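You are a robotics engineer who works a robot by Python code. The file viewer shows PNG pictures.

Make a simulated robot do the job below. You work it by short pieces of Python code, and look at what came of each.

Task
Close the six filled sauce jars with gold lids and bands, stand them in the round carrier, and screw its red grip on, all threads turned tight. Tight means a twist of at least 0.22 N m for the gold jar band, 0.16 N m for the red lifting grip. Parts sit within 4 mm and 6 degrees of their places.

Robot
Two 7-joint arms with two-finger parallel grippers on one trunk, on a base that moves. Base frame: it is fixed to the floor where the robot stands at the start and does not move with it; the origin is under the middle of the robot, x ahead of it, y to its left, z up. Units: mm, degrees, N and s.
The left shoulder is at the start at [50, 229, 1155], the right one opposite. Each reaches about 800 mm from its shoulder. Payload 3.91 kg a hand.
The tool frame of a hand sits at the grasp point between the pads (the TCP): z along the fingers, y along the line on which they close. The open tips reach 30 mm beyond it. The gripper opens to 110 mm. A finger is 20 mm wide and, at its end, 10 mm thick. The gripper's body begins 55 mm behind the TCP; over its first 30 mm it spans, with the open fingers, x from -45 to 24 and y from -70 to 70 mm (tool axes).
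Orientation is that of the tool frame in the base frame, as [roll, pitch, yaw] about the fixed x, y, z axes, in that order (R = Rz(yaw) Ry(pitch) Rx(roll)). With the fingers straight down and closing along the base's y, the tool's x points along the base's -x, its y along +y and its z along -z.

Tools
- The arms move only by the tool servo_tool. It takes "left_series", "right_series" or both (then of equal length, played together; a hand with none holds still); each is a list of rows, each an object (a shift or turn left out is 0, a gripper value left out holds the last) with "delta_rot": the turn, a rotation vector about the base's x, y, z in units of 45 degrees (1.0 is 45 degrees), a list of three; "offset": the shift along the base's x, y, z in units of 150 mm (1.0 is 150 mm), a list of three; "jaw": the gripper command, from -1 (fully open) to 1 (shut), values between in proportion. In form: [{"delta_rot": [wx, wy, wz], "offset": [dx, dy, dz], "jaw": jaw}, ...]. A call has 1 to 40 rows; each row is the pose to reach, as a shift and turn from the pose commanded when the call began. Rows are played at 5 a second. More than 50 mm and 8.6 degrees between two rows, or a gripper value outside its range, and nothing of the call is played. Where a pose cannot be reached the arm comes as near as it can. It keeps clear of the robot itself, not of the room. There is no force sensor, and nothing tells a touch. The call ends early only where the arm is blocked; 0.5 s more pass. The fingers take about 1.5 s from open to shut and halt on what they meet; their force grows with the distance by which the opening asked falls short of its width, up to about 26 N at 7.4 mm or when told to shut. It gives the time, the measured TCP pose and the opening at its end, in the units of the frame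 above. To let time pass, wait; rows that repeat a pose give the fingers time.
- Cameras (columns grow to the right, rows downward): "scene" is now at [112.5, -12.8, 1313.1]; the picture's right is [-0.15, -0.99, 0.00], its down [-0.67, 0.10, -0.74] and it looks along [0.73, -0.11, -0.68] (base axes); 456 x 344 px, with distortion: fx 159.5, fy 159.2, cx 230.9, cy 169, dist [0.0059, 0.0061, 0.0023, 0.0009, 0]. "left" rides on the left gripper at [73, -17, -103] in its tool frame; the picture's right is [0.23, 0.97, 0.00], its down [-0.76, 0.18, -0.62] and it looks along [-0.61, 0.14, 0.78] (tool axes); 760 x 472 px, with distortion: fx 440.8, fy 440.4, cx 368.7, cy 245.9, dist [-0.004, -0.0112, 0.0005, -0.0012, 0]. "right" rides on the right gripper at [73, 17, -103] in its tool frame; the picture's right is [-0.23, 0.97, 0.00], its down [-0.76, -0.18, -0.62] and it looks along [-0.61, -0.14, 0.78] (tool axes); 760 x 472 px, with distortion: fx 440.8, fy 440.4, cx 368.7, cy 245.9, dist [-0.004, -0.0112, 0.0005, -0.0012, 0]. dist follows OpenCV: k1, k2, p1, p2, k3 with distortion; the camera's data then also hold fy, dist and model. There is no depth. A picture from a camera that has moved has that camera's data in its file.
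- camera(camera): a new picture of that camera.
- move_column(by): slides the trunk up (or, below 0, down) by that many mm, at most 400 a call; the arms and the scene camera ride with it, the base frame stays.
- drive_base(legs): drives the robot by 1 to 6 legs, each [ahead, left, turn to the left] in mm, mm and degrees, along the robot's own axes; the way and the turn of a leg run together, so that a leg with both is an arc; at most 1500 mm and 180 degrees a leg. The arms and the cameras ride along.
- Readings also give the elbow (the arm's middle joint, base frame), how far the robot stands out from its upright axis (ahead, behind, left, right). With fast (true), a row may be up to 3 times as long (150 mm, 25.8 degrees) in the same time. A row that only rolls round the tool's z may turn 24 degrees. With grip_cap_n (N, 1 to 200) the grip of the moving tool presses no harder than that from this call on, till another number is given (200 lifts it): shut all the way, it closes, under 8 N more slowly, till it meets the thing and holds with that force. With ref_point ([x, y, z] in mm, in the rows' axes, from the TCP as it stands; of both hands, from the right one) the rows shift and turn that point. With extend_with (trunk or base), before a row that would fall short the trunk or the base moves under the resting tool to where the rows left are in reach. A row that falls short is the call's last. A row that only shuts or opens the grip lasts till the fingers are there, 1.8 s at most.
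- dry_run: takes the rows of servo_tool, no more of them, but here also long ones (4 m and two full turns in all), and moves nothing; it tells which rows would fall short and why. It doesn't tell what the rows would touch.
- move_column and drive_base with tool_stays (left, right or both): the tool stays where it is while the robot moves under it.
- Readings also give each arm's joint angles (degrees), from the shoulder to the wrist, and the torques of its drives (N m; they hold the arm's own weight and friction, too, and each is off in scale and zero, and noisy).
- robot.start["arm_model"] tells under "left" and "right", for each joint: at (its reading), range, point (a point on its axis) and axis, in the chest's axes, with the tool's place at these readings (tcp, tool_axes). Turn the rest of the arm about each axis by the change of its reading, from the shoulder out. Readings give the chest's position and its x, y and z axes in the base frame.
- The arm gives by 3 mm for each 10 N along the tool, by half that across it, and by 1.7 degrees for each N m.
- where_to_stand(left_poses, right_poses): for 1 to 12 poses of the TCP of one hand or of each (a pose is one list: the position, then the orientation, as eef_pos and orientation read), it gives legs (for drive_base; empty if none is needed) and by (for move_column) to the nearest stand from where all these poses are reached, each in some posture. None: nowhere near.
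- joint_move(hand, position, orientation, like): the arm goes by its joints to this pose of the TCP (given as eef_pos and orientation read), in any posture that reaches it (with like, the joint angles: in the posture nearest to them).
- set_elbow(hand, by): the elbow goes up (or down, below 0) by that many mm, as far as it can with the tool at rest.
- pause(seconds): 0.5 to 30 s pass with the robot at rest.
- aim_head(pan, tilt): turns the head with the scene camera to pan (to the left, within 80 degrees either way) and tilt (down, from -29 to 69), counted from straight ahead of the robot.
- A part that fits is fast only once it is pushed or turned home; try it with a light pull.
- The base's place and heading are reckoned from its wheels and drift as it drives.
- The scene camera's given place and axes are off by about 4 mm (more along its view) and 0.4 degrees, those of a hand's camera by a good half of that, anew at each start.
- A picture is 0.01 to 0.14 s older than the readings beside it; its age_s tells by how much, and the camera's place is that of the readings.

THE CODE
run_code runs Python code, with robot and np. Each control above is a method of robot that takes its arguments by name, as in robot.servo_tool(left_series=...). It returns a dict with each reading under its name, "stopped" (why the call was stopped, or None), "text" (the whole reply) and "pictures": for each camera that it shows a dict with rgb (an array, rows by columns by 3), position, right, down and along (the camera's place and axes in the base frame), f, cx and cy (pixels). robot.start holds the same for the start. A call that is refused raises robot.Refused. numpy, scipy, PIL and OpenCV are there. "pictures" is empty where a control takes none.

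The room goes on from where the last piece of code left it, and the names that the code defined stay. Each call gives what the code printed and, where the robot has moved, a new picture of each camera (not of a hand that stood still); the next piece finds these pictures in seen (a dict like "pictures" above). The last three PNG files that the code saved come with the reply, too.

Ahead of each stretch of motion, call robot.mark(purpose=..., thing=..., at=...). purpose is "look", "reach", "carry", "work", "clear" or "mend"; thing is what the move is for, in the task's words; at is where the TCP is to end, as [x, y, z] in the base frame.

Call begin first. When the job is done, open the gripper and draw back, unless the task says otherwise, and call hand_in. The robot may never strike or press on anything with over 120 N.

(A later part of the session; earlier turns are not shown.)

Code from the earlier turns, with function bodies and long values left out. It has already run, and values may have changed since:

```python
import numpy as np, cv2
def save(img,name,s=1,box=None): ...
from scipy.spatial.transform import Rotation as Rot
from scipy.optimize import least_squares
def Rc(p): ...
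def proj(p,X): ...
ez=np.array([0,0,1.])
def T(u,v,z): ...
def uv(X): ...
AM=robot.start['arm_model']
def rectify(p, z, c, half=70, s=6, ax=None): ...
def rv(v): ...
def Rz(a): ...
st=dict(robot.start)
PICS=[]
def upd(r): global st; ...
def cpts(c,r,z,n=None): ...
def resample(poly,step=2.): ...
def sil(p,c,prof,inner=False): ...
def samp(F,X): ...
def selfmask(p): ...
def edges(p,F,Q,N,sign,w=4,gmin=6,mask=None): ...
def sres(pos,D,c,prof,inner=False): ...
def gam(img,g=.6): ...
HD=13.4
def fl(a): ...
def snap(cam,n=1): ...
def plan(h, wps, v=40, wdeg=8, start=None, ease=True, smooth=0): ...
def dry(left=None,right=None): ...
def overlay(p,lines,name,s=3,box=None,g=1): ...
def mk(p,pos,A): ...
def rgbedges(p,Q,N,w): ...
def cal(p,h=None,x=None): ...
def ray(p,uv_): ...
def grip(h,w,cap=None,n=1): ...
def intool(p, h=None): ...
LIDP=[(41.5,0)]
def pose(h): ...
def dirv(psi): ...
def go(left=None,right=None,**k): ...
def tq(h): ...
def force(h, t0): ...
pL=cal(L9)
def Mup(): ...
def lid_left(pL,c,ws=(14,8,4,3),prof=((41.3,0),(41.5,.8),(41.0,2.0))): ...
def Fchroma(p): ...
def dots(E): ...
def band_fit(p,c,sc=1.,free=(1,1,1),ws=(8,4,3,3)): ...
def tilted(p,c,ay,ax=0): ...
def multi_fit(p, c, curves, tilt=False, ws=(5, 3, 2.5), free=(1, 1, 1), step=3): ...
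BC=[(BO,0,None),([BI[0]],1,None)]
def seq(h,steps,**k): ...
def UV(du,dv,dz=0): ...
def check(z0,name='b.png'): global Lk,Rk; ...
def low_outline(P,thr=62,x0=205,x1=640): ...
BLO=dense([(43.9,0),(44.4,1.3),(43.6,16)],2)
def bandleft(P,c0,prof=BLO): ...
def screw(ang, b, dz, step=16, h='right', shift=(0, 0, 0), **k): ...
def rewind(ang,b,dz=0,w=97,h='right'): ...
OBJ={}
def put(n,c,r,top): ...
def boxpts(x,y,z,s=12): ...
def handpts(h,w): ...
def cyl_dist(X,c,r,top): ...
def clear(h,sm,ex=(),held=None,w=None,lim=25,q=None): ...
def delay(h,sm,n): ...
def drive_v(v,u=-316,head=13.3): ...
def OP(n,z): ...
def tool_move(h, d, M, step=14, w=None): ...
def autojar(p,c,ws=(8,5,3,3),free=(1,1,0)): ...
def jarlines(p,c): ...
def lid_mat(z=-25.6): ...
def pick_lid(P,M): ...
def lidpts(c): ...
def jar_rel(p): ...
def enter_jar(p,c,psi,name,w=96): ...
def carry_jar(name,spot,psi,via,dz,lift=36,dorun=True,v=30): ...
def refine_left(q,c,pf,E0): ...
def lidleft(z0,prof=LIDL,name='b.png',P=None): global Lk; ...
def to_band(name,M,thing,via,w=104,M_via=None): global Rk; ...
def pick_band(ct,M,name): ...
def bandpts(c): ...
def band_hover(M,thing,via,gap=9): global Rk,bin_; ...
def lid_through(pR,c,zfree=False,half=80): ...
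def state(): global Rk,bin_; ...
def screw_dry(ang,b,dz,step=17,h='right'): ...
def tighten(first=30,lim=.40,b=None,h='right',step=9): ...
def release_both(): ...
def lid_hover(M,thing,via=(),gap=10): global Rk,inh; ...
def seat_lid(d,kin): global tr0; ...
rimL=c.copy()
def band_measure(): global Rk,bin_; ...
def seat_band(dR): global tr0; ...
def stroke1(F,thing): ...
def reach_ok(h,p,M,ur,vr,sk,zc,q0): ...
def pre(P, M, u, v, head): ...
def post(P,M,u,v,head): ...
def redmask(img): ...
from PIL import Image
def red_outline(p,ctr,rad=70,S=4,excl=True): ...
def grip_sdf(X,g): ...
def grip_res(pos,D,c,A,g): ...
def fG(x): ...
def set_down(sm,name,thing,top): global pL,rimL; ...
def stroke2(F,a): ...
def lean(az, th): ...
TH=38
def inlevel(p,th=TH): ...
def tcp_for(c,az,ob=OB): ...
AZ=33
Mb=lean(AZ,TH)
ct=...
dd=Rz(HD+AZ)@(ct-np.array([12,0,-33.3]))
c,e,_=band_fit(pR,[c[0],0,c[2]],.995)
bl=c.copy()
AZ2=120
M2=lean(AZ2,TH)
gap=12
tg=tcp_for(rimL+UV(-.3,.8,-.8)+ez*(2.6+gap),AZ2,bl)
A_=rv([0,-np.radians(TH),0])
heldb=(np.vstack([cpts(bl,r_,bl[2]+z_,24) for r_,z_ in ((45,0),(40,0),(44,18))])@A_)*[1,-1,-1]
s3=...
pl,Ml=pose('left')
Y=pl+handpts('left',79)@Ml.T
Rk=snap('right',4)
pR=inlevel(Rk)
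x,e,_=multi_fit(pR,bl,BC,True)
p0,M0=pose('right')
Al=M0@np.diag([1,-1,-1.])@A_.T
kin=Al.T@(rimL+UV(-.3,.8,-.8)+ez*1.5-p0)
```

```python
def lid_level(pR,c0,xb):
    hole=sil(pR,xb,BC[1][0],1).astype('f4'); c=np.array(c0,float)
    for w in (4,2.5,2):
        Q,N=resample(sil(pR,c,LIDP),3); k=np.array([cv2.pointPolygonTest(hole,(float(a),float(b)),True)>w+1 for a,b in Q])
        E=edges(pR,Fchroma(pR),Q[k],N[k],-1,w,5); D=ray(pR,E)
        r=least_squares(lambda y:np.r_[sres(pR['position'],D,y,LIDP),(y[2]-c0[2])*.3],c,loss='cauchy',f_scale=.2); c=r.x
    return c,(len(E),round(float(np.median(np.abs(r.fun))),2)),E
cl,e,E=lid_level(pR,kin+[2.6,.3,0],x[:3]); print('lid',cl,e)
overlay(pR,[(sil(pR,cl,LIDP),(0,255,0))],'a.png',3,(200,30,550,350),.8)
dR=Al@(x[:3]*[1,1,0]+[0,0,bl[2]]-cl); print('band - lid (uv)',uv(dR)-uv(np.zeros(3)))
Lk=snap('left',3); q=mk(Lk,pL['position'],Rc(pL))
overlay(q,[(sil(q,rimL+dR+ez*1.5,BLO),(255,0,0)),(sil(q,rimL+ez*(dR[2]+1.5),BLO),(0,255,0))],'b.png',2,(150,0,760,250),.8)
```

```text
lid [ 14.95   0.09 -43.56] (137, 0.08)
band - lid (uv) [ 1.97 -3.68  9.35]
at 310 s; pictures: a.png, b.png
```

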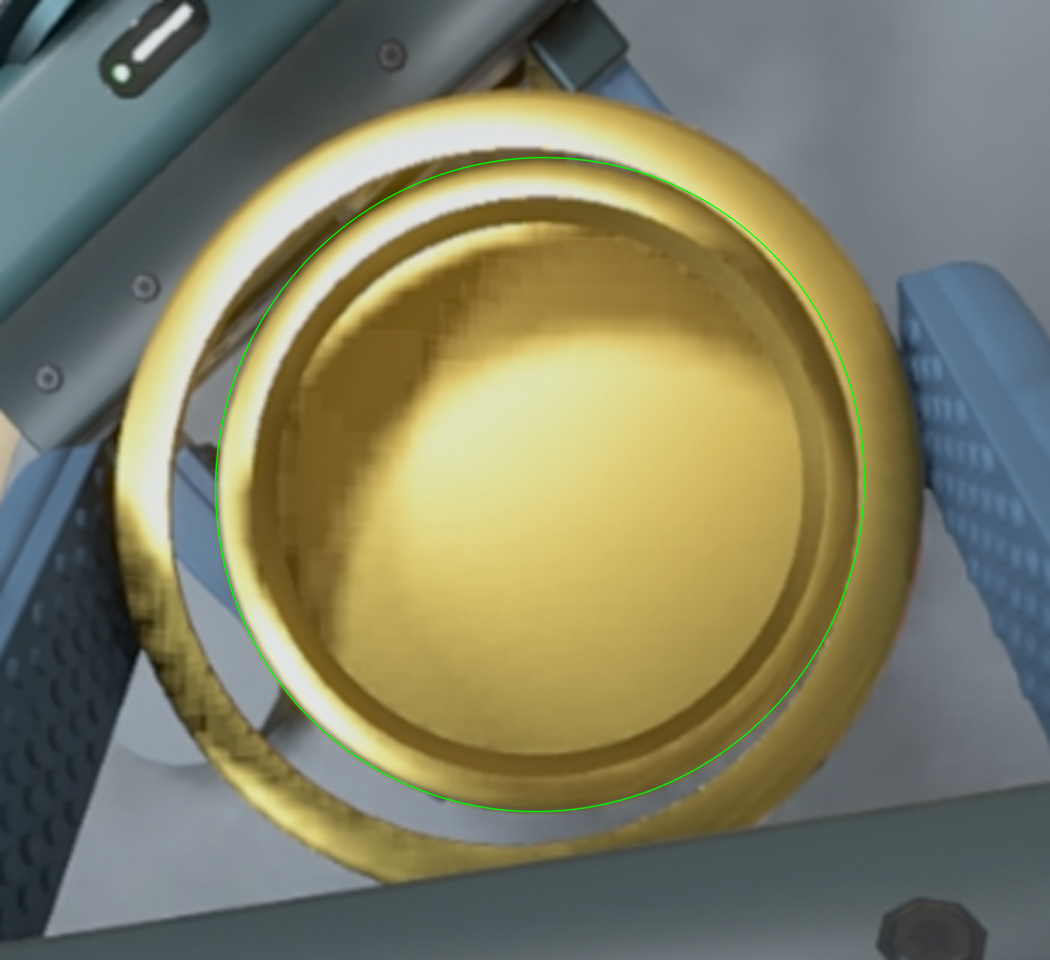

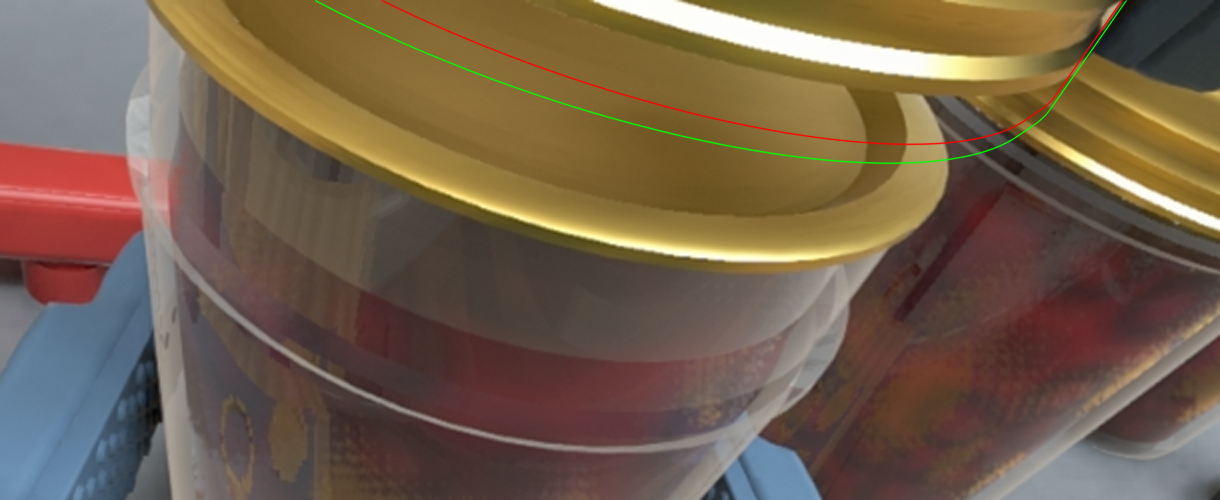

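```python
def band_left_z(dxy,z0):
    Lk=snap('left',3); q=mk(Lk,pL['position'],Rc(pL)); c=rimL+dxy*[1,1,0]+ez*z0
    for w in (12,6,3):
        Q,N=resample(sil(q,c,BLO),4); k=(N[:,1]>.45)&(Q[:,1]>w+2)&(samp(selfmask(Lk).astype(float),Q)<.1)
        E=rgbedges(q,Q[k],N[k],w); D=ray(q,E); r=least_squares(lambda z:sres(q['position'],D,np.r_[c[:2],z[0]],BLO),[c[2]],loss='cauchy',f_scale=.3); c[2]=r.x[0]
    overlay(q,[(sil(q,c,BLO),(255,0,0))],'b.png',2,(150,0,760,250),.8); return c[2]-rimL[2],len(E),round(float(np.median(np.abs(r.fun))),2)
print(band_left_z(dR,15))
dd=Al@np.array([4.3,0.1,0])
seq('right',[dd*.6-ez*3,dd-ez*6.5,dd-ez*9]); tr0=tq('right')
Rk=snap('right',4); pR=inlevel(Rk); x,e,_=multi_fit(pR,bl,BC,True); print('band',x,e)
cl,e,E=lid_level(pR,[11.2,.2,-37],x[:3]); print('lid',cl,e)
overlay(pR,[(sil(pR,cl,LIDP),(0,255,0)),(proj(pR,cpts(cl,35.8,cl[2]+1)),(0,255,255))],'a.png',3,(200,30,550,350),.8)
dR=Al@(x[:3]-cl); print(uv(dR)-uv(np.zeros(3))); print(band_left_z(dR,6))
```

```text
(np.float64(15.646212107842985), 64, 0.08)
right at [176.4 -46.  984.6] eul [-180.   -37.5  133.2] open 87.7 tq [16.42, -0.1, 5.76, 0.69, 0.58, -0.31, -0.04]
band [ 10.67   0.25 -33.22   1.23] (449, 0.15)
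lid [  9.54  -0.83 -34.75] (99, 0.11)
[-1.51  0.45  1.52]
(np.float64(7.028524569069305), 128, 0.32)
at 311 s; pictures: scene, right, a.png, b.png
```

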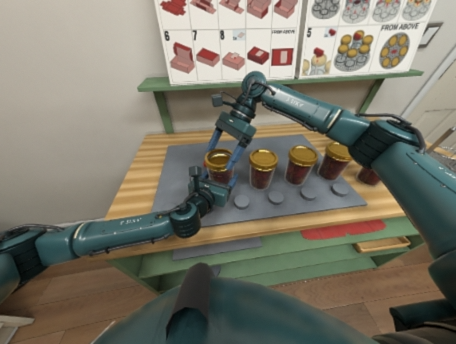

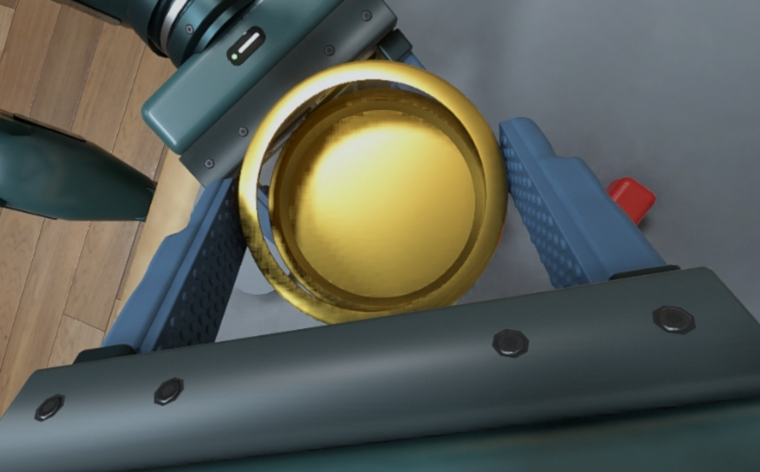

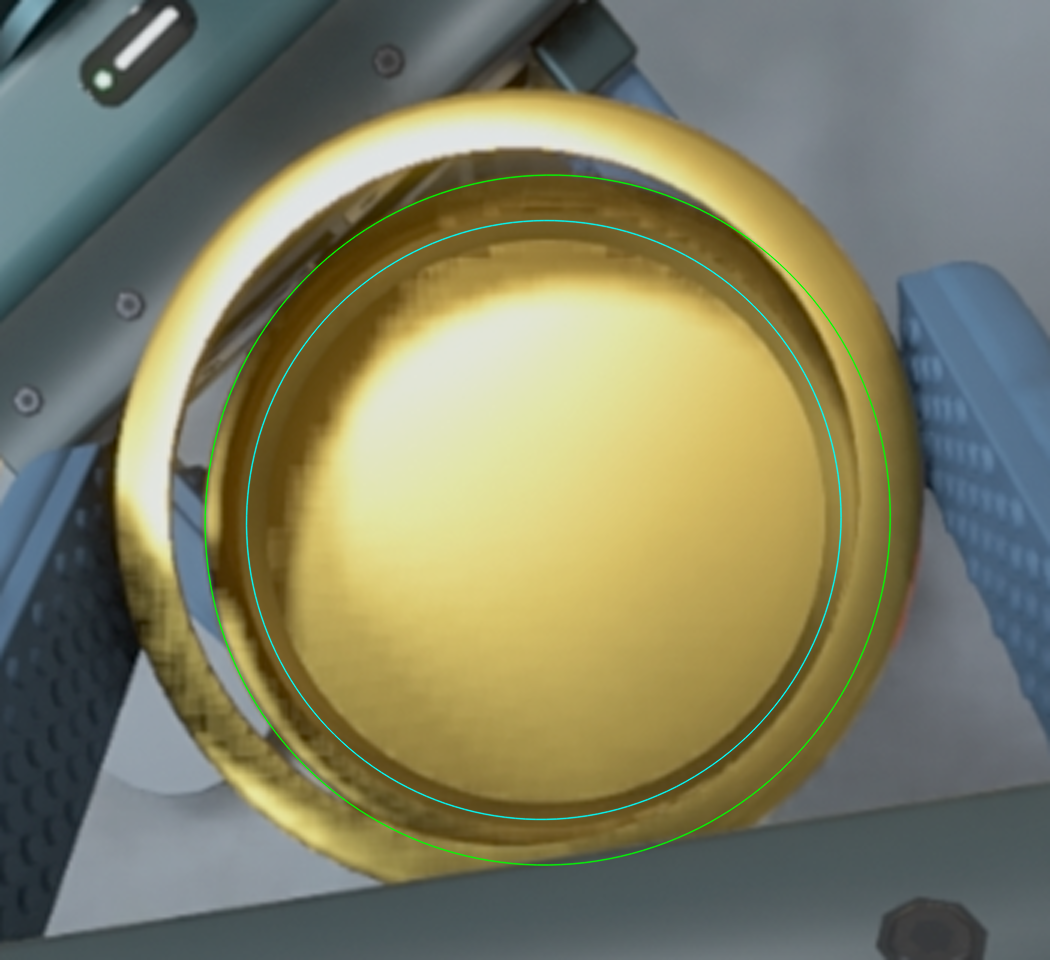

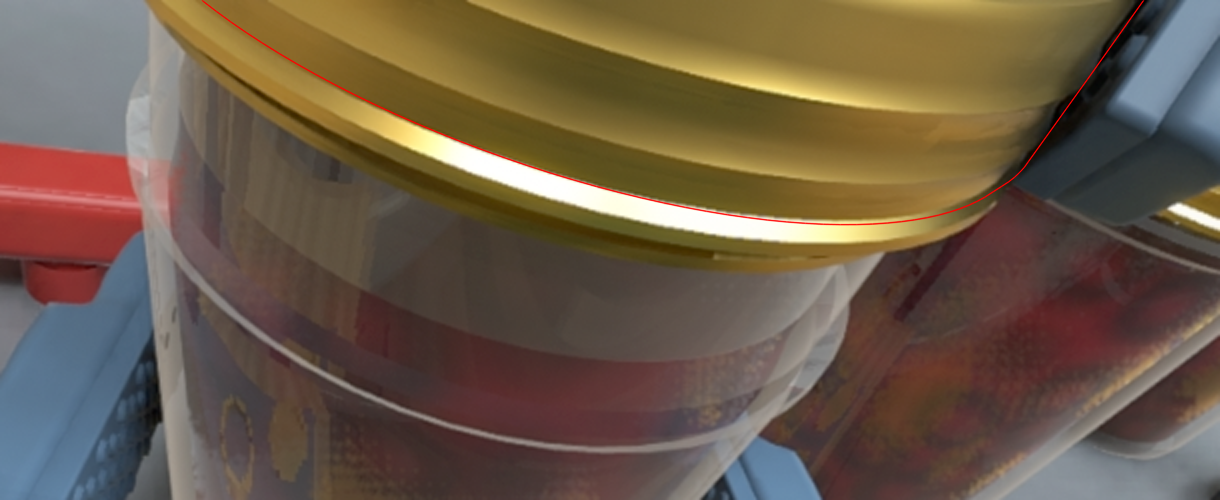

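```python
dd=-dR*[.85,.85,0]; H=13.
seq('right',[dd*.8-ez*1.5,dd-ez*5,dd-ez*9,dd-ez*H],grip_cap_n=14); F=force('right',tr0); print('F',F)
Rk=snap('right',3); pR=inlevel(Rk); x,e,_=multi_fit(pR,bl,BC,True); print('band',x,e)
def band_z_left():
    Lk=snap('left',2); q=mk(Lk,pL['position'],Rc(pL)); E=low_outline(Lk); E=E[samp(selfmask(Lk).astype(float),E)<.1]; D=ray(q,E)
    r=least_squares(lambda z:sres(q['position'],D,rimL+ez*z[0],BLO),[-10],loss='cauchy',f_scale=.3)
    overlay(q,[(sil(q,rimL+ez*r.x[0],BLO),(255,0,0))],'b.png',1.5,None,.8); return r.x[0],round(float(np.median(np.abs(r.fun))),2)
print(band_z_left())
```

```text
right at [177.6 -45.5 971.8] eul [-179.9  -37.4  133.6] open 87.9 tq [16.08, -0.38, 5.49, 0.73, 0.65, -0.34, -0.04]
F [ 0.33 -0.67  0.6 ]
band [ 10.61   0.22 -33.03   1.05] (454, 0.1)
(np.float64(-8.568562057725073), 0.16)
at 312 s; pictures: scene, right, b.png
```

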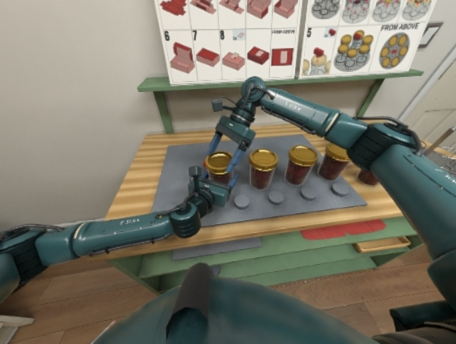

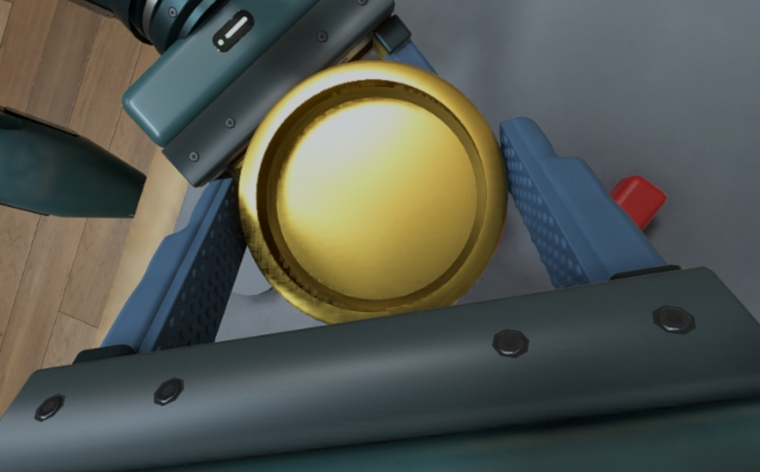

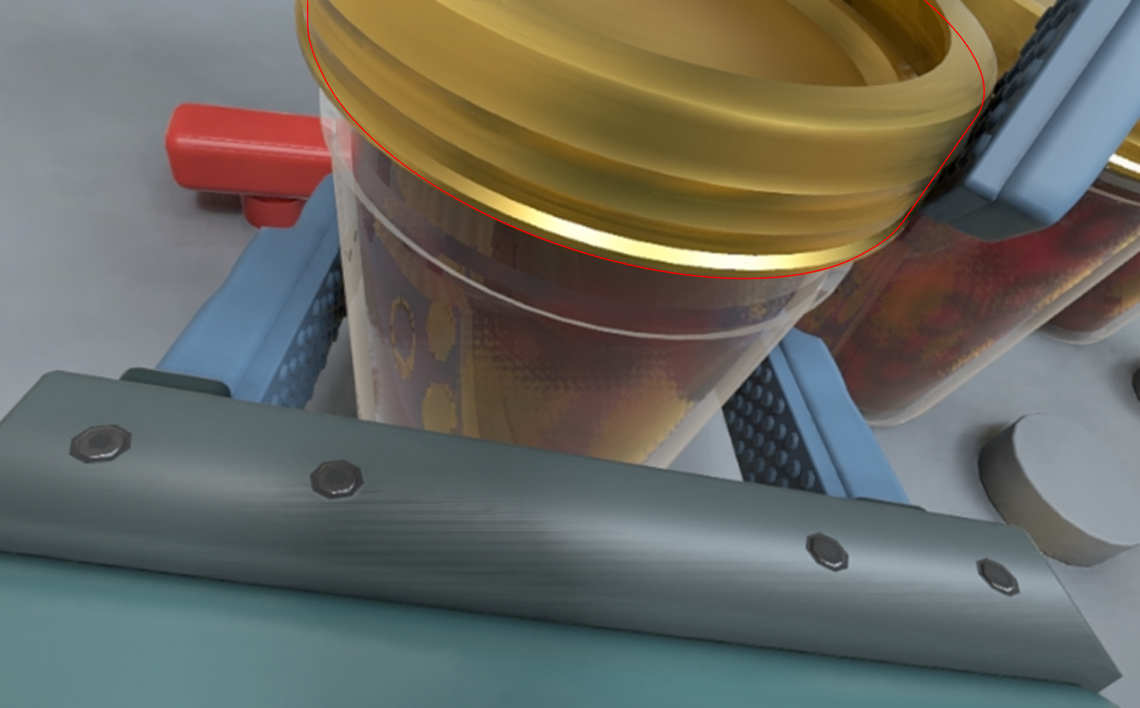

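```python
p0,M0=pose('right'); Al=M0@np.diag([1,-1,-1.])@A_.T; cb0=p0+Al@x[:3]; cb1=rimL+UV(-.3,.8,-.8)-ez*9.3; print(uv(cb0),uv(cb1))
n=15; wts=np.r_[.45,.8,np.ones(n-4),.8,.45]; ss=np.cumsum(wts)/wts.sum(); sm=[]
for s in ss:
    az=AZ2+(229-AZ2)*s; th=TH*(1-s); ob=x[:3]*(1-s)+np.array([0,0,-32.5])*s
    sm.append((tcp_for(cb0*(1-s)+cb1*s,az,ob)+ez*3*np.sin(np.pi*s),lean(az,th),102))
print(max(np.degrees(Rot.from_matrix(a[1]@b[1].T).magnitude()) for a,b in zip(sm,sm[1:])))
clear('right',sm,lim=40,w=102)
pl,Ml=pose('left'); Y=pl+handpts('left',79)@Ml.T
print([round(np.linalg.norm((a+handpts('right',102)@b.T)[:,None]-Y[None],axis=2).min()) for a,b,_ in sm]); dry(right=sm);
```

```text
[172.23 -36.74 938.69] [173.35 -38.78 937.08]
8.549896960713173
sim end [  93.   17.  -82.   83.  -89.   99. -163.] max err 0.0 elb [  36. -302. 1112.]
right clearance {'B': (26.2, 'hand', 4), 'A': (4.3, 'hand', 6)}
[31, 35, 39, 41, 42, 38, 32, 28, 24, 21, 19, 17, 12, 13, 11]
every row is in reach
at 312 s; pictures: scene
```

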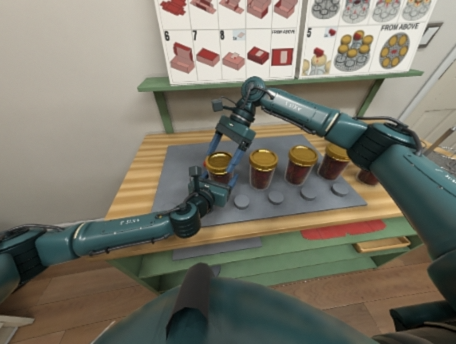

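```python
sm=[(a,b,100) for a,b,_ in sm]
robot.mark(purpose='reach',thing='gold jar band',at=fl(sm[-1][0])); grip('right',100); print(band_z_left())
go(right=sm); bin_=np.array([0,0,-32.5])
c,e,_=band_fit(intool(snap('right',2)),[0,0,-32.5],.995); print('band in tool',c,e); print(band_z_left())
```

```text
right opening 100.1 tq [16.67, 0.11, 5.82, 0.83, 0.62, -0.19, -0.02]
(np.float64(-9.504439260649955), 0.1)
right at [174.  -38.  970.3] err [0.4 0.9 0.7] [0.1 0.4 0. ] open 100.1 q [96.9, 17.7, -87.8, 83.0, -83.6, 95.1, -163.3] tq [15.35, 0.68, 5.81, -0.33, 0.13, -0.01, 0.01] elb [  36. -303. 1131.]
band in tool [ -0.01  -2.03 -31.53] (540, 0.24)
(np.float64(-9.532229951204668), 0.16)
at 316 s; pictures: scene, right, b.png
```

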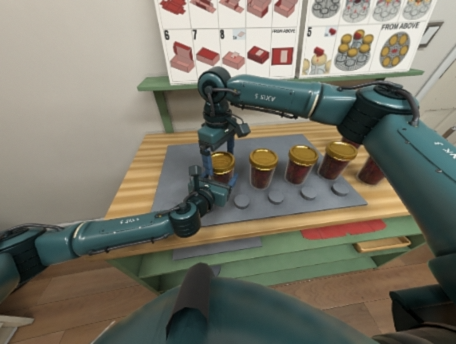

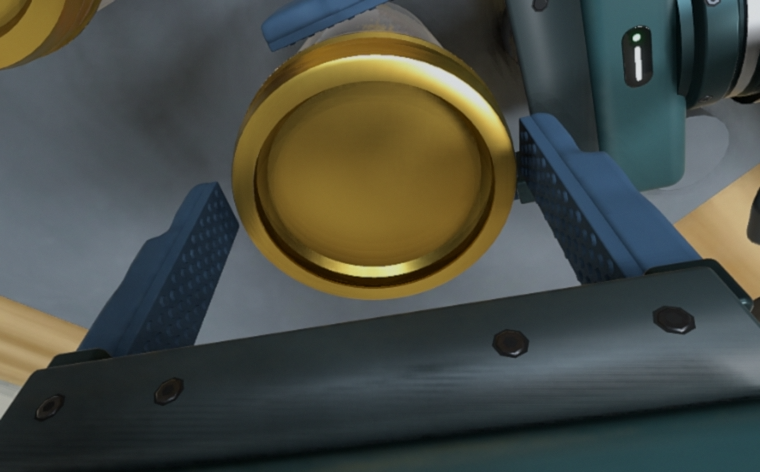

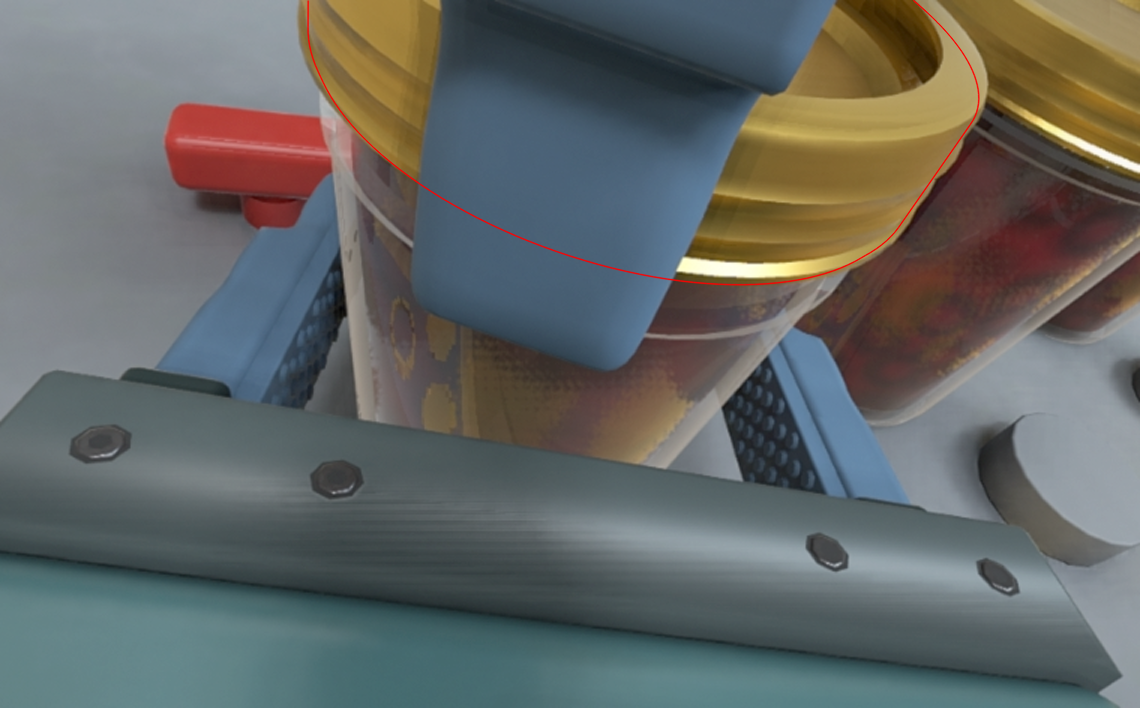

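```python
dd=Mup()@np.array([0,c[1]-.25,0]); tr0=tq('right')
upd(robot.servo_tool(right_series=[{'offset':fl(dd/150)},{'offset':fl(dd/150),'jaw':1}],grip_cap_n=14)); print(st['right_opening'])
F=force('right',tr0); print('F',F); bin_=np.array([c[0],.2,c[2]]); zb=state()
if -10.6<zb<-8.3 and st['right_opening']<89.5:
    robot.mark(purpose='work',thing='gold jar band',at=fl(pose('right')[0]-ez*6))
    a=322; screw_dry(a,bin_,5.)
    screw(a,(bin_[0]-.2,0),a*5.6/360+.8,step=18,shift=(F[0]*.15,F[1]*.15,0)); F=force('right',tr0); print('F',F); zb=state()
```

```text
87.2
F [-0.43 -0.08 -0.39]
band in hand [  0.3    0.2  -31.96   0.41] (477, 0.12) | bottom - rim: left cam [-9.5] 0.17 kin -9.2
right at [172.6 -35.8 964.8] eul [179.7  -0.  -79.5] open 87.2 q7 156.8 tq [15.21, 1.33, 4.2, -2.22, -0.26, 0.3, -0.05] | other tq [8.66, 0.2, 5.56, 4.79, -0.31, 0.27, -0.2]
F [-2.06  2.72  1.46]
band in hand [  0.36   0.22 -31.58   0.22] (472, 0.13) | bottom - rim: left cam [-15.] 0.08 kin -13.2
at 321 s; pictures: scene, right, b.png
```

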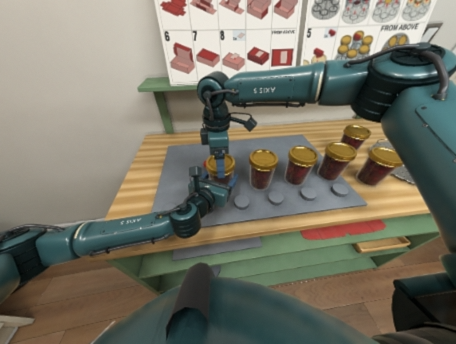

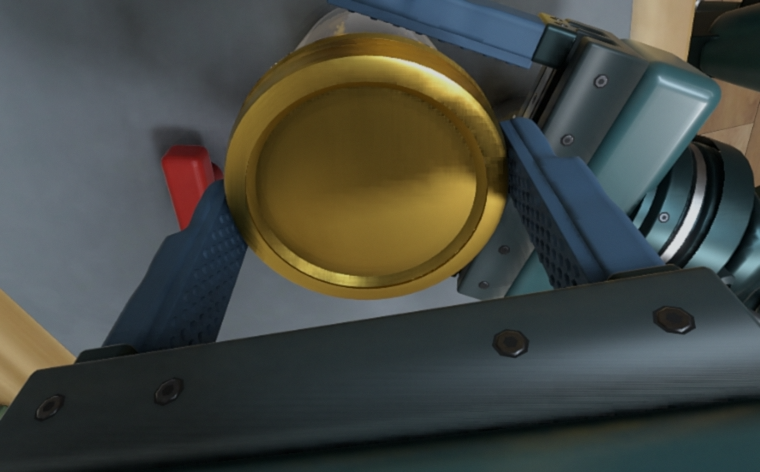

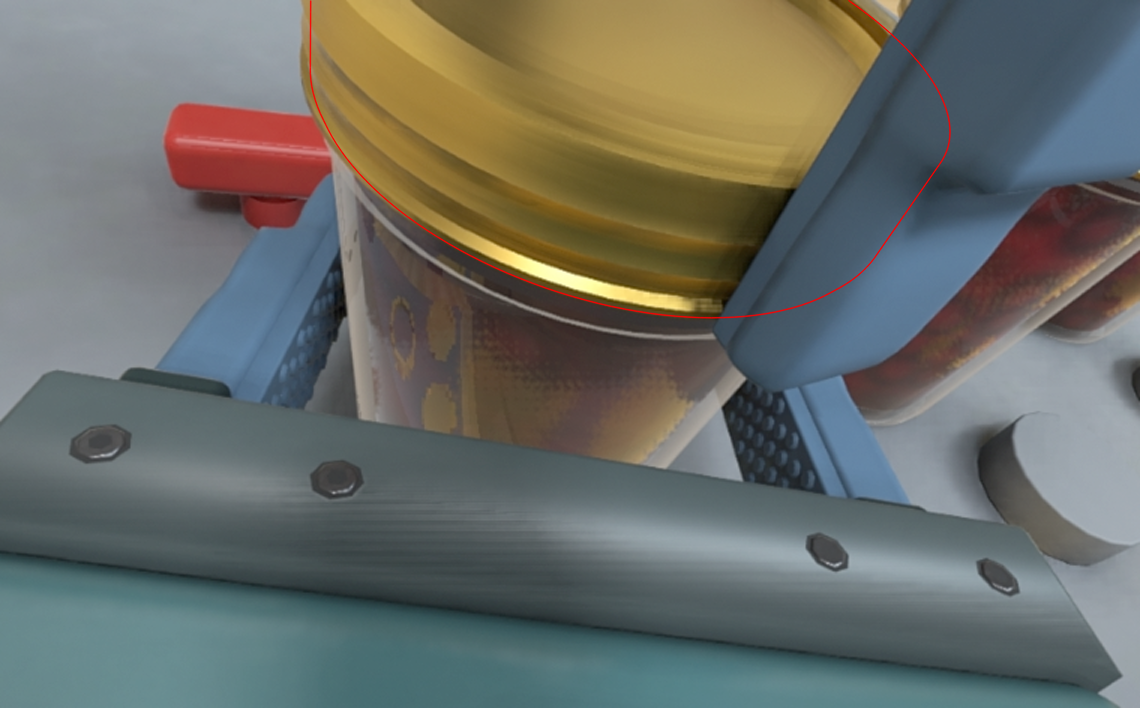

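```python
print(stroke2(F,a)); print(st['right_joint angles'],st['chest position'],uv(st['right_elbow']))
```

```text
right opening 98.1 tq [15.55, 1.02, 5.43, -1.87, -0.01, 0.01, -0.04]
right at [171.5 -37.  963.3] eul [179.6  -0.1 -10.4] open 98.1 q7 89.4 tq [15.6, 1.15, 5.56, -1.15, 0.07, 0.07, -0.01] | other tq [8.7, -0.03, 5.37, 4.85, -0.15, 0.28, -0.23]
right opening 87.4 tq [15.93, 0.17, 6.0, -1.03, 0.2, -0.57, 0.06]
band in hand [ -0.78   0.29 -30.74   0.08] (494, 0.13) | bottom - rim: left cam [-15.] 0.13 kin -13.5
right at [171.8 -37.2 962.9] eul [179.8  -0.3 -48.1] open 86.9 q7 126.2 tq [15.47, 0.62, 5.78, -2.04, 0.19, 0.04, 0.19] | other tq [8.26, 0.19, 5.22, 4.77, -0.24, -0.18, -0.18]
right at [171.4 -37.6 963. ] eul [-180.    -0.3  -53.5] open 86.9 q7 131.6 tq [15.88, 0.83, 5.19, -2.25, 0.24, 0.18, 0.65] | other tq [8.5, 1.36, 5.67, 4.63, -0.32, -0.36, 0.01]
tight after 44 more: 0.65
band in hand [  0.34   0.25 -30.83   0.51] (500, 0.14) | bottom - rim: left cam [-15.7] 0.14 kin -14.2
True
[107.1, 16.8, -103.1, 84.3, -73.0, 84.1, 131.6] [137.1, 35.4, 1093.6] [  25.05 -298.82 1180.  ]
at 326 s; pictures: scene, right, b.png
```

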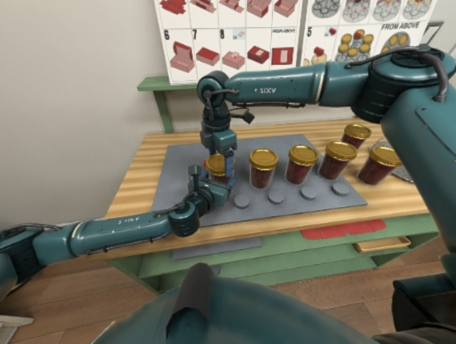

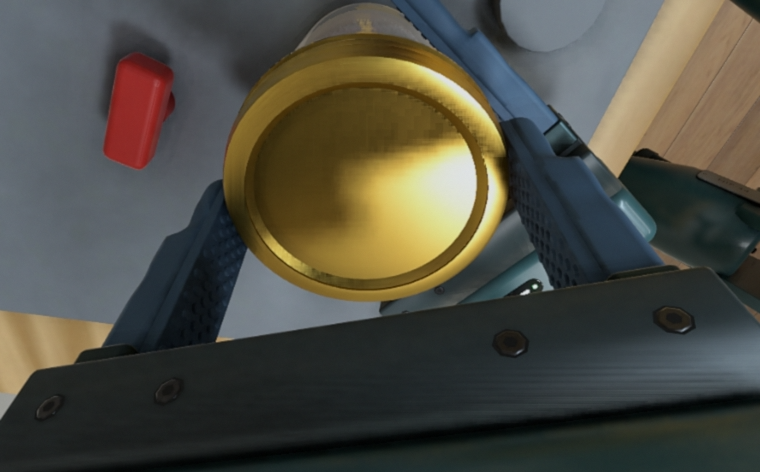

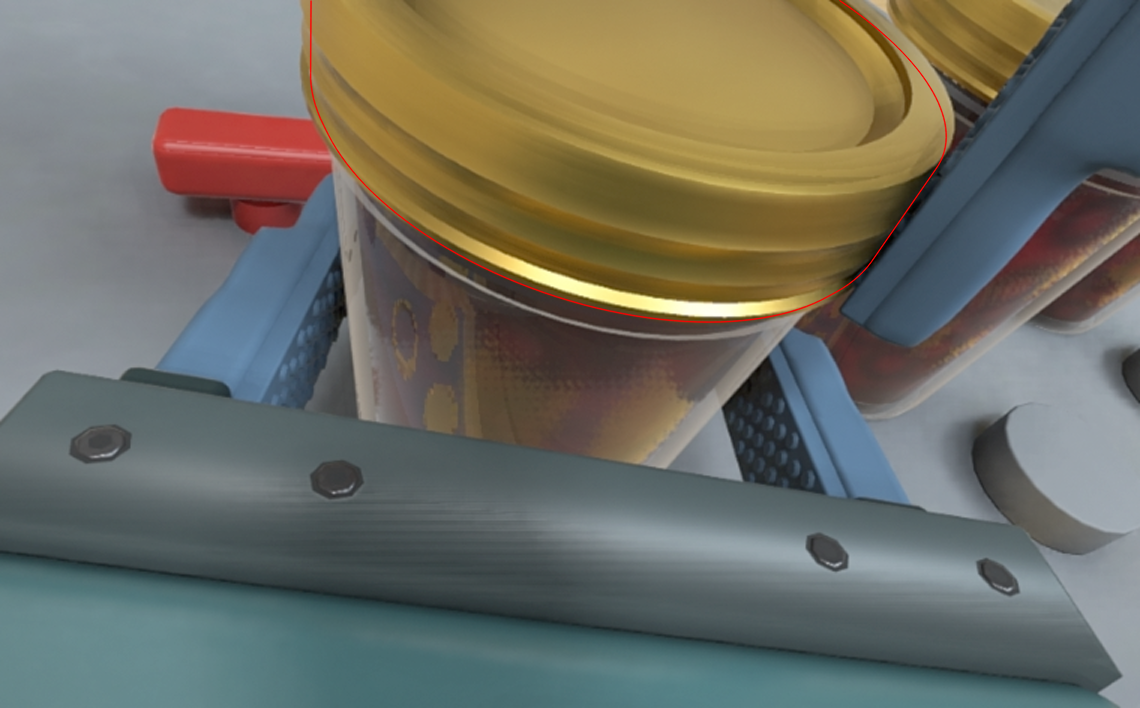

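```python
print(AM['left']['range'],AM['right']['range'])
Cc=T(187,-835,830); ring=cpts(Cc,120,835,24); cand=[]
for i,p in enumerate(PICS):
    if p['cam']=='scene': continue
    q=cal(p); d=Cc-q['position']; k=((ring-q['position'])@np.array(q['along']))>40
    if k.sum()<5: continue
    Y=(ring[k]-q['position'])@Rc(q).T; a=Y[:,:2]/Y[:,2:]*440+[369,246]; vis=((a[:,0]>0)&(a[:,0]<760)&(a[:,1]>0)&(a[:,1]<370-a[:,0]*.14)).sum()
    if vis>=8: cand.append((i,p['cam'],int(vis),round(np.linalg.norm(d)),uv(q['position']).round().tolist(),p['base']))
for c_ in cand: print(c_)
```

```text
[[-66.0, 170.0], [-23.0, 147.0], [-147.0, 147.0], [2.0, 144.0], [-164.0, 164.0], [-115.0, 115.0], [-172.0, 172.0]] [[-66.0, 170.0], [-23.0, 147.0], [-147.0, 147.0], [2.0, 144.0], [-164.0, 164.0], [-115.0, 115.0], [-172.0, 172.0]]
(1, 'right', 19, 472, [-52.0, -585.0, 1151.0], (238.6, -398.4, 13.3))
(13, 'right', 10, 398, [62.0, -717.0, 1189.0], (238.6, -398.3, 13.3))
(32, 'right', 11, 401, [288.0, -528.0, 1067.0], (238.6, -398.4, 13.3))
(50, 'left', 24, 374, [77.0, -506.0, 971.0], (205.2, -269.6, 13.4))
(51, 'right', 24, 398, [147.0, -600.0, 1149.0], (205.2, -269.6, 13.4))
(52, 'right', 11, 412, [91.0, -518.0, 1076.0], (205.2, -269.6, 13.4))
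(53, 'left', 24, 374, [77.0, -506.0, 971.0], (205.2, -269.6, 13.4))
(54, 'left', 24, 374, [77.0, -506.0, 971.0], (205.2, -269.6, 13.4))
(55, 'left', 24, 374, [77.0, -506.0, 971.0], (205.2, -269.6, 13.4))
(56, 'left', 24, 374, [77.0, -506.0, 971.0], (205.2, -269.6, 13.4))
(57, 'left', 24, 375, [76.0, -505.0, 970.0], (205.2, -269.6, 13.4))
(62, 'left', 24, 375, [76.0, -505.0, 970.0], (205.2, -269.6, 13.4))
(64, 'left', 24, 375, [76.0, -505.0, 970.0], (205.2, -269.6, 13.4))
(66, 'left', 24, 374, [77.0, -507.0, 970.0], (205.2, -269.5, 13.4))
(68, 'left', 24, 375, [77.0, -505.0, 970.0], (205.2, -269.5, 13.4))
(70, 'left', 24, 375, [76.0, -504.0, 969.0], (205.2, -269.6, 13.4))
(72, 'left', 22, 376, [77.0, -504.0, 970.0], (205.2, -269.6, 13.4))
(81, 'left', 12, 491, [100.0, -377.0, 983.0], (205.2, -269.6, 13.4))
(82, 'right', 21, 460, [173.0, -499.0, 1145.0], (205.2, -269.6, 13.4))
(83, 'left', 11, 491, [100.0, -376.0, 981.0], (205.2, -269.6, 13.4))
(84, 'left', 11, 491, [100.0, -376.0, 981.0], (205.2, -269.6, 13.4))
(85, 'left', 11, 491, [100.0, -376.0, 981.0], (205.2, -269.5, 13.4))
(86, 'left', 11, 491, [100.0, -376.0, 981.0], (205.2, -269.6, 13.4))
(87, 'left', 11, 491, [100.0, -376.0, 981.0], (205.2, -269.6, 13.4))
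(93, 'left', 11, 491, [100.0, -376.0, 981.0], (205.2, -269.6, 13.4))
(95, 'left', 11, 491, [100.0, -376.0, 981.0], (205.2, -269.6, 13.4))
(97, 'left', 11, 491, [100.0, -376.0, 981.0], (205.2, -269.6, 13.4))
(99, 'left', 12, 491, [99.0, -376.0, 981.0], (205.2, -269.6, 13.4))
(101, 'left', 12, 491, [99.0, -376.0, 981.0], (205.2, -269.6, 13.4))
(113, 'right', 9, 604, [122.0, -322.0, 1142.0], (181.0, -152.2, 13.3))
(136, 'left', 8, 617, [99.0, -243.0, 982.0], (180.9, -152.2, 13.3))
at 326 s; pictures: none, as the robot has not moved
```

```python
for i,n in ((1,'a.png'),(13,'b.png'),(51,'c.png')):
    save(gam(PICS[i]['rgb'],.8),n,2)
```

```text
at 326 s; pictures: a.png, b.png, c.png
```

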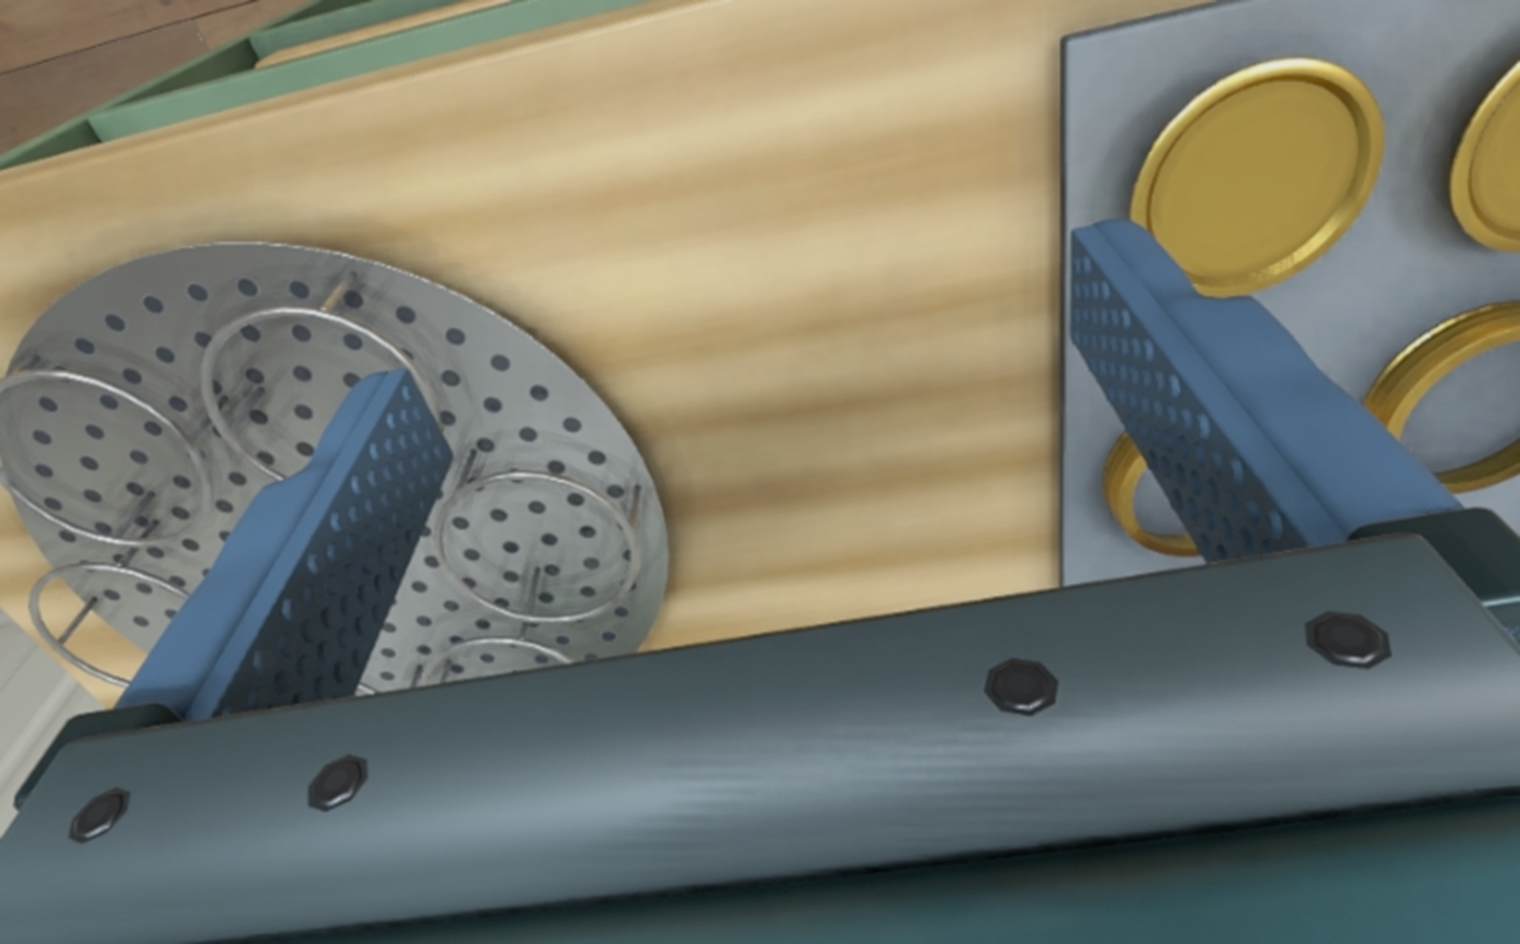

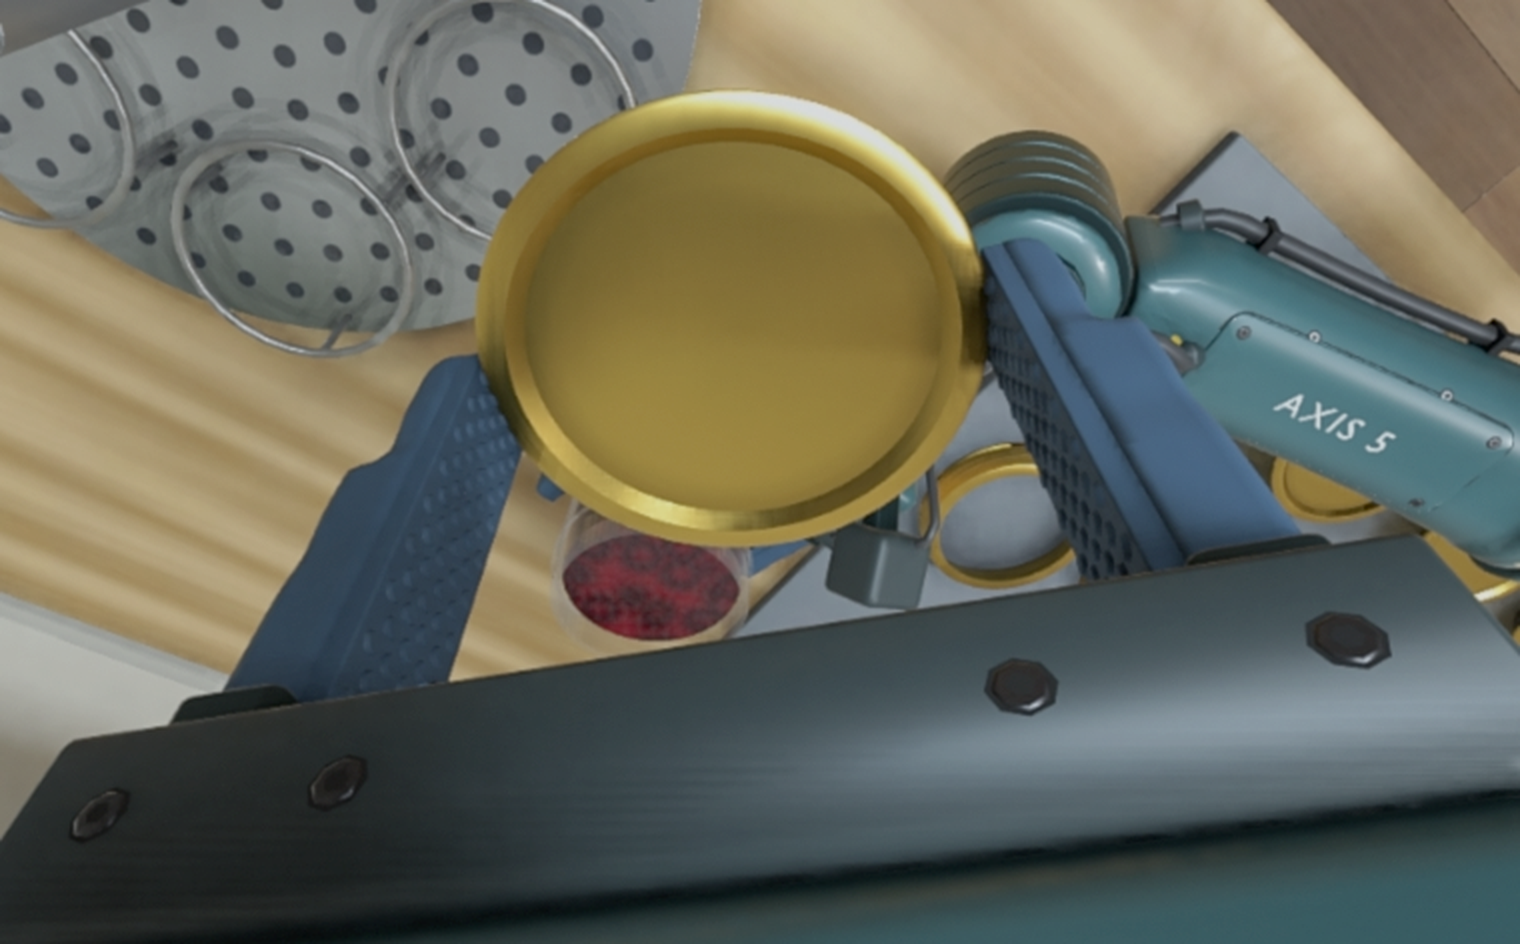

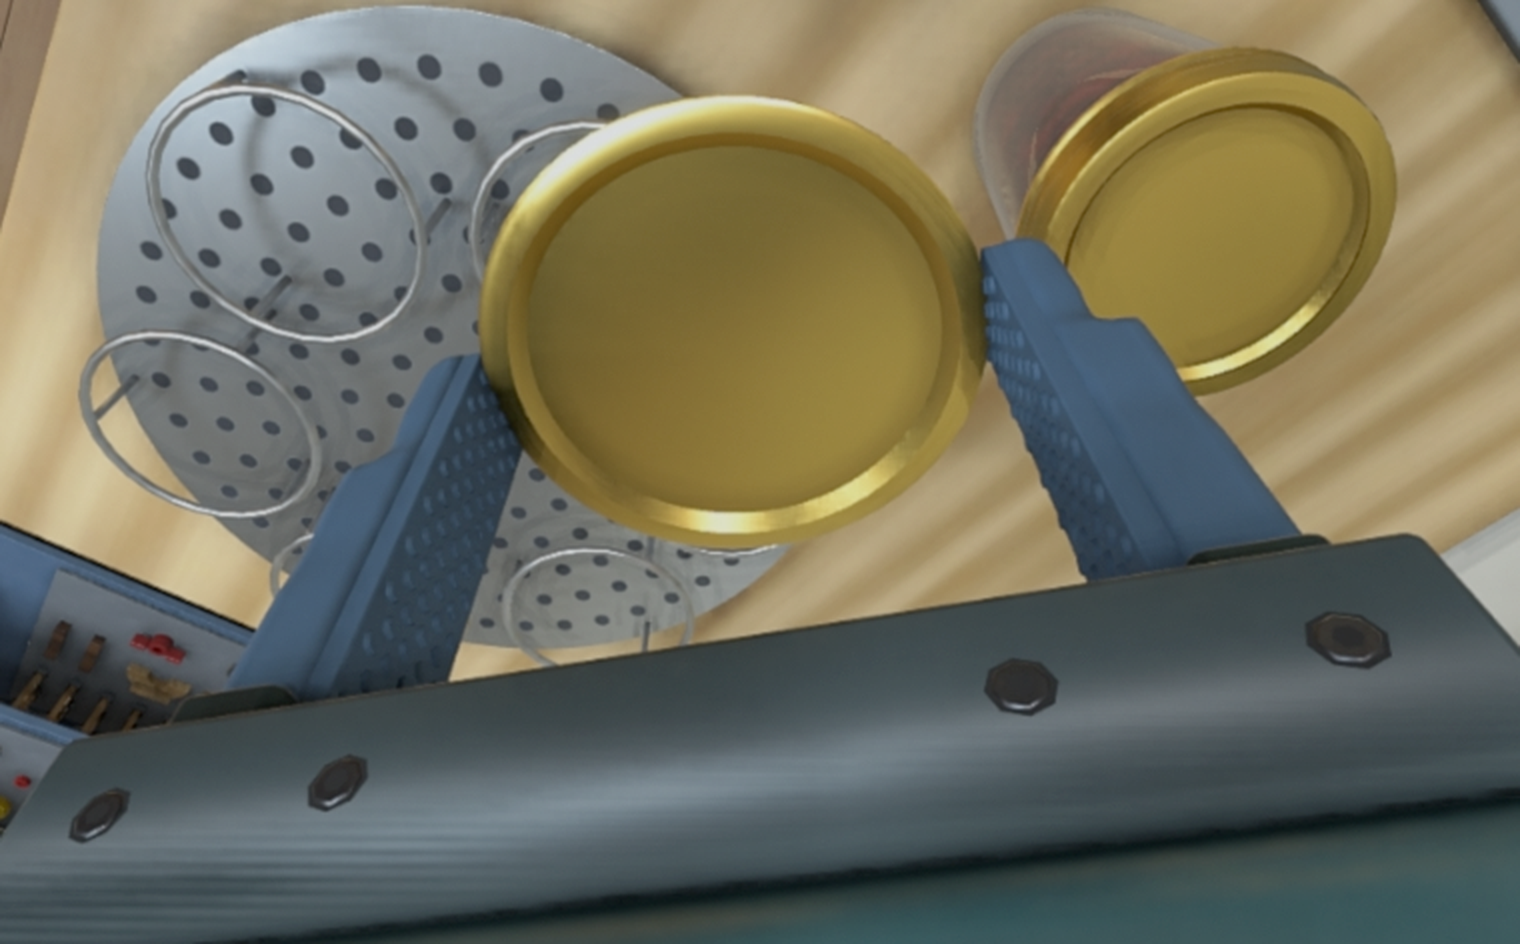

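```python
RP={51:{'a':[(153,190),(185,108),(245,89),(330,110),(400,180),(421,250),(395,315),(330,339),(250,320),(185,260)],
 'f':[(85,390),(110,345),(170,335),(250,365),(305,420),(317,460),(290,502),(230,514),(150,485),(100,430)],'b':[(475,220),(490,175),(540,135),(590,126)],'d':[(507,610),(530,565),(590,550),(660,570),(690,620)]},
13:{'c':[(177,220),(200,165),(260,143),(340,170),(400,240),(405,300),(370,343),(310,352),(230,315),(190,265)],'b':[(390,100),(405,40),(440,5),(560,5),(610,55),(628,100),(405,165),(440,210),(485,237)],'d':[(75,35),(115,100),(128,160),(105,208),(50,223),(5,213)]},
1:{'a':[(207,390),(225,335),(295,312),(370,335),(425,395),(230,445),(270,477)],'b':[(442,530),(470,487),(520,473),(590,495),(632,550),(610,605),(560,620),(490,600)],'f':[(5,380),(50,373),(130,400),(190,455),(208,500),(180,540),(130,541),(50,510)],'e':[(35,605),(55,575),(100,566),(180,590),(50,640),(120,683)]}}
RK='abcdef'
def ringc(x,k): a=np.radians(x[2]-60*RK.index(k)); return T(x[0]+x[3]*np.cos(a),x[1]+x[3]*np.sin(a),x[5])
def onplane(q,E,z):
    D=ray(q,np.array(E,float)); return q['position']+D*((z-q['position'][2])/D[:,2])[:,None]
def fC(x):
    r=[]
    for j,(i,dd) in enumerate(RP.items()):
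        q=cal(PICS[i])
        for k,E in dd.items():
            X=onplane(q,(np.array(E)+.5)/2-.5,x[5])+np.r_[x[6+2*j:8+2*j],0]; r.append(np.linalg.norm((X-ringc(x,k))[:,:2],axis=1)-x[4])
    return np.concatenate(r+[x[6:]*.5])
r=least_squares(fC,np.r_[187,-835,162,103,43,858,np.zeros(6)],loss='cauchy',f_scale=.7); CX=r.x.copy(); print(CX.round(2),np.median(np.abs(r.fun)))
for k in RK: print(k,uv(ringc(CX,k)).round(1))
ims=[]
for i in RP:
    q=cal(PICS[i]); ims.append(rectify(q,822,T(CX[0],CX[1],0),175,2,UV(1,0,0)))
Image.fromarray(np.hstack(ims[:2])).save('a.png')
```

```text
[ 186.38 -830.84  151.44  103.1    42.63  865.4    -0.46   -0.05   -0.04   -0.46    0.51    0.54] 0.3123603562072361
a [  95.8 -781.6  865.4]
b [ 183.8 -727.8  865.4]
c [ 274.3 -777.1  865.4]
d [ 276.9 -880.1  865.4]
e [ 189.  -933.9  865.4]
f [  98.4 -884.6  865.4]
at 326 s; pictures: a.png
```

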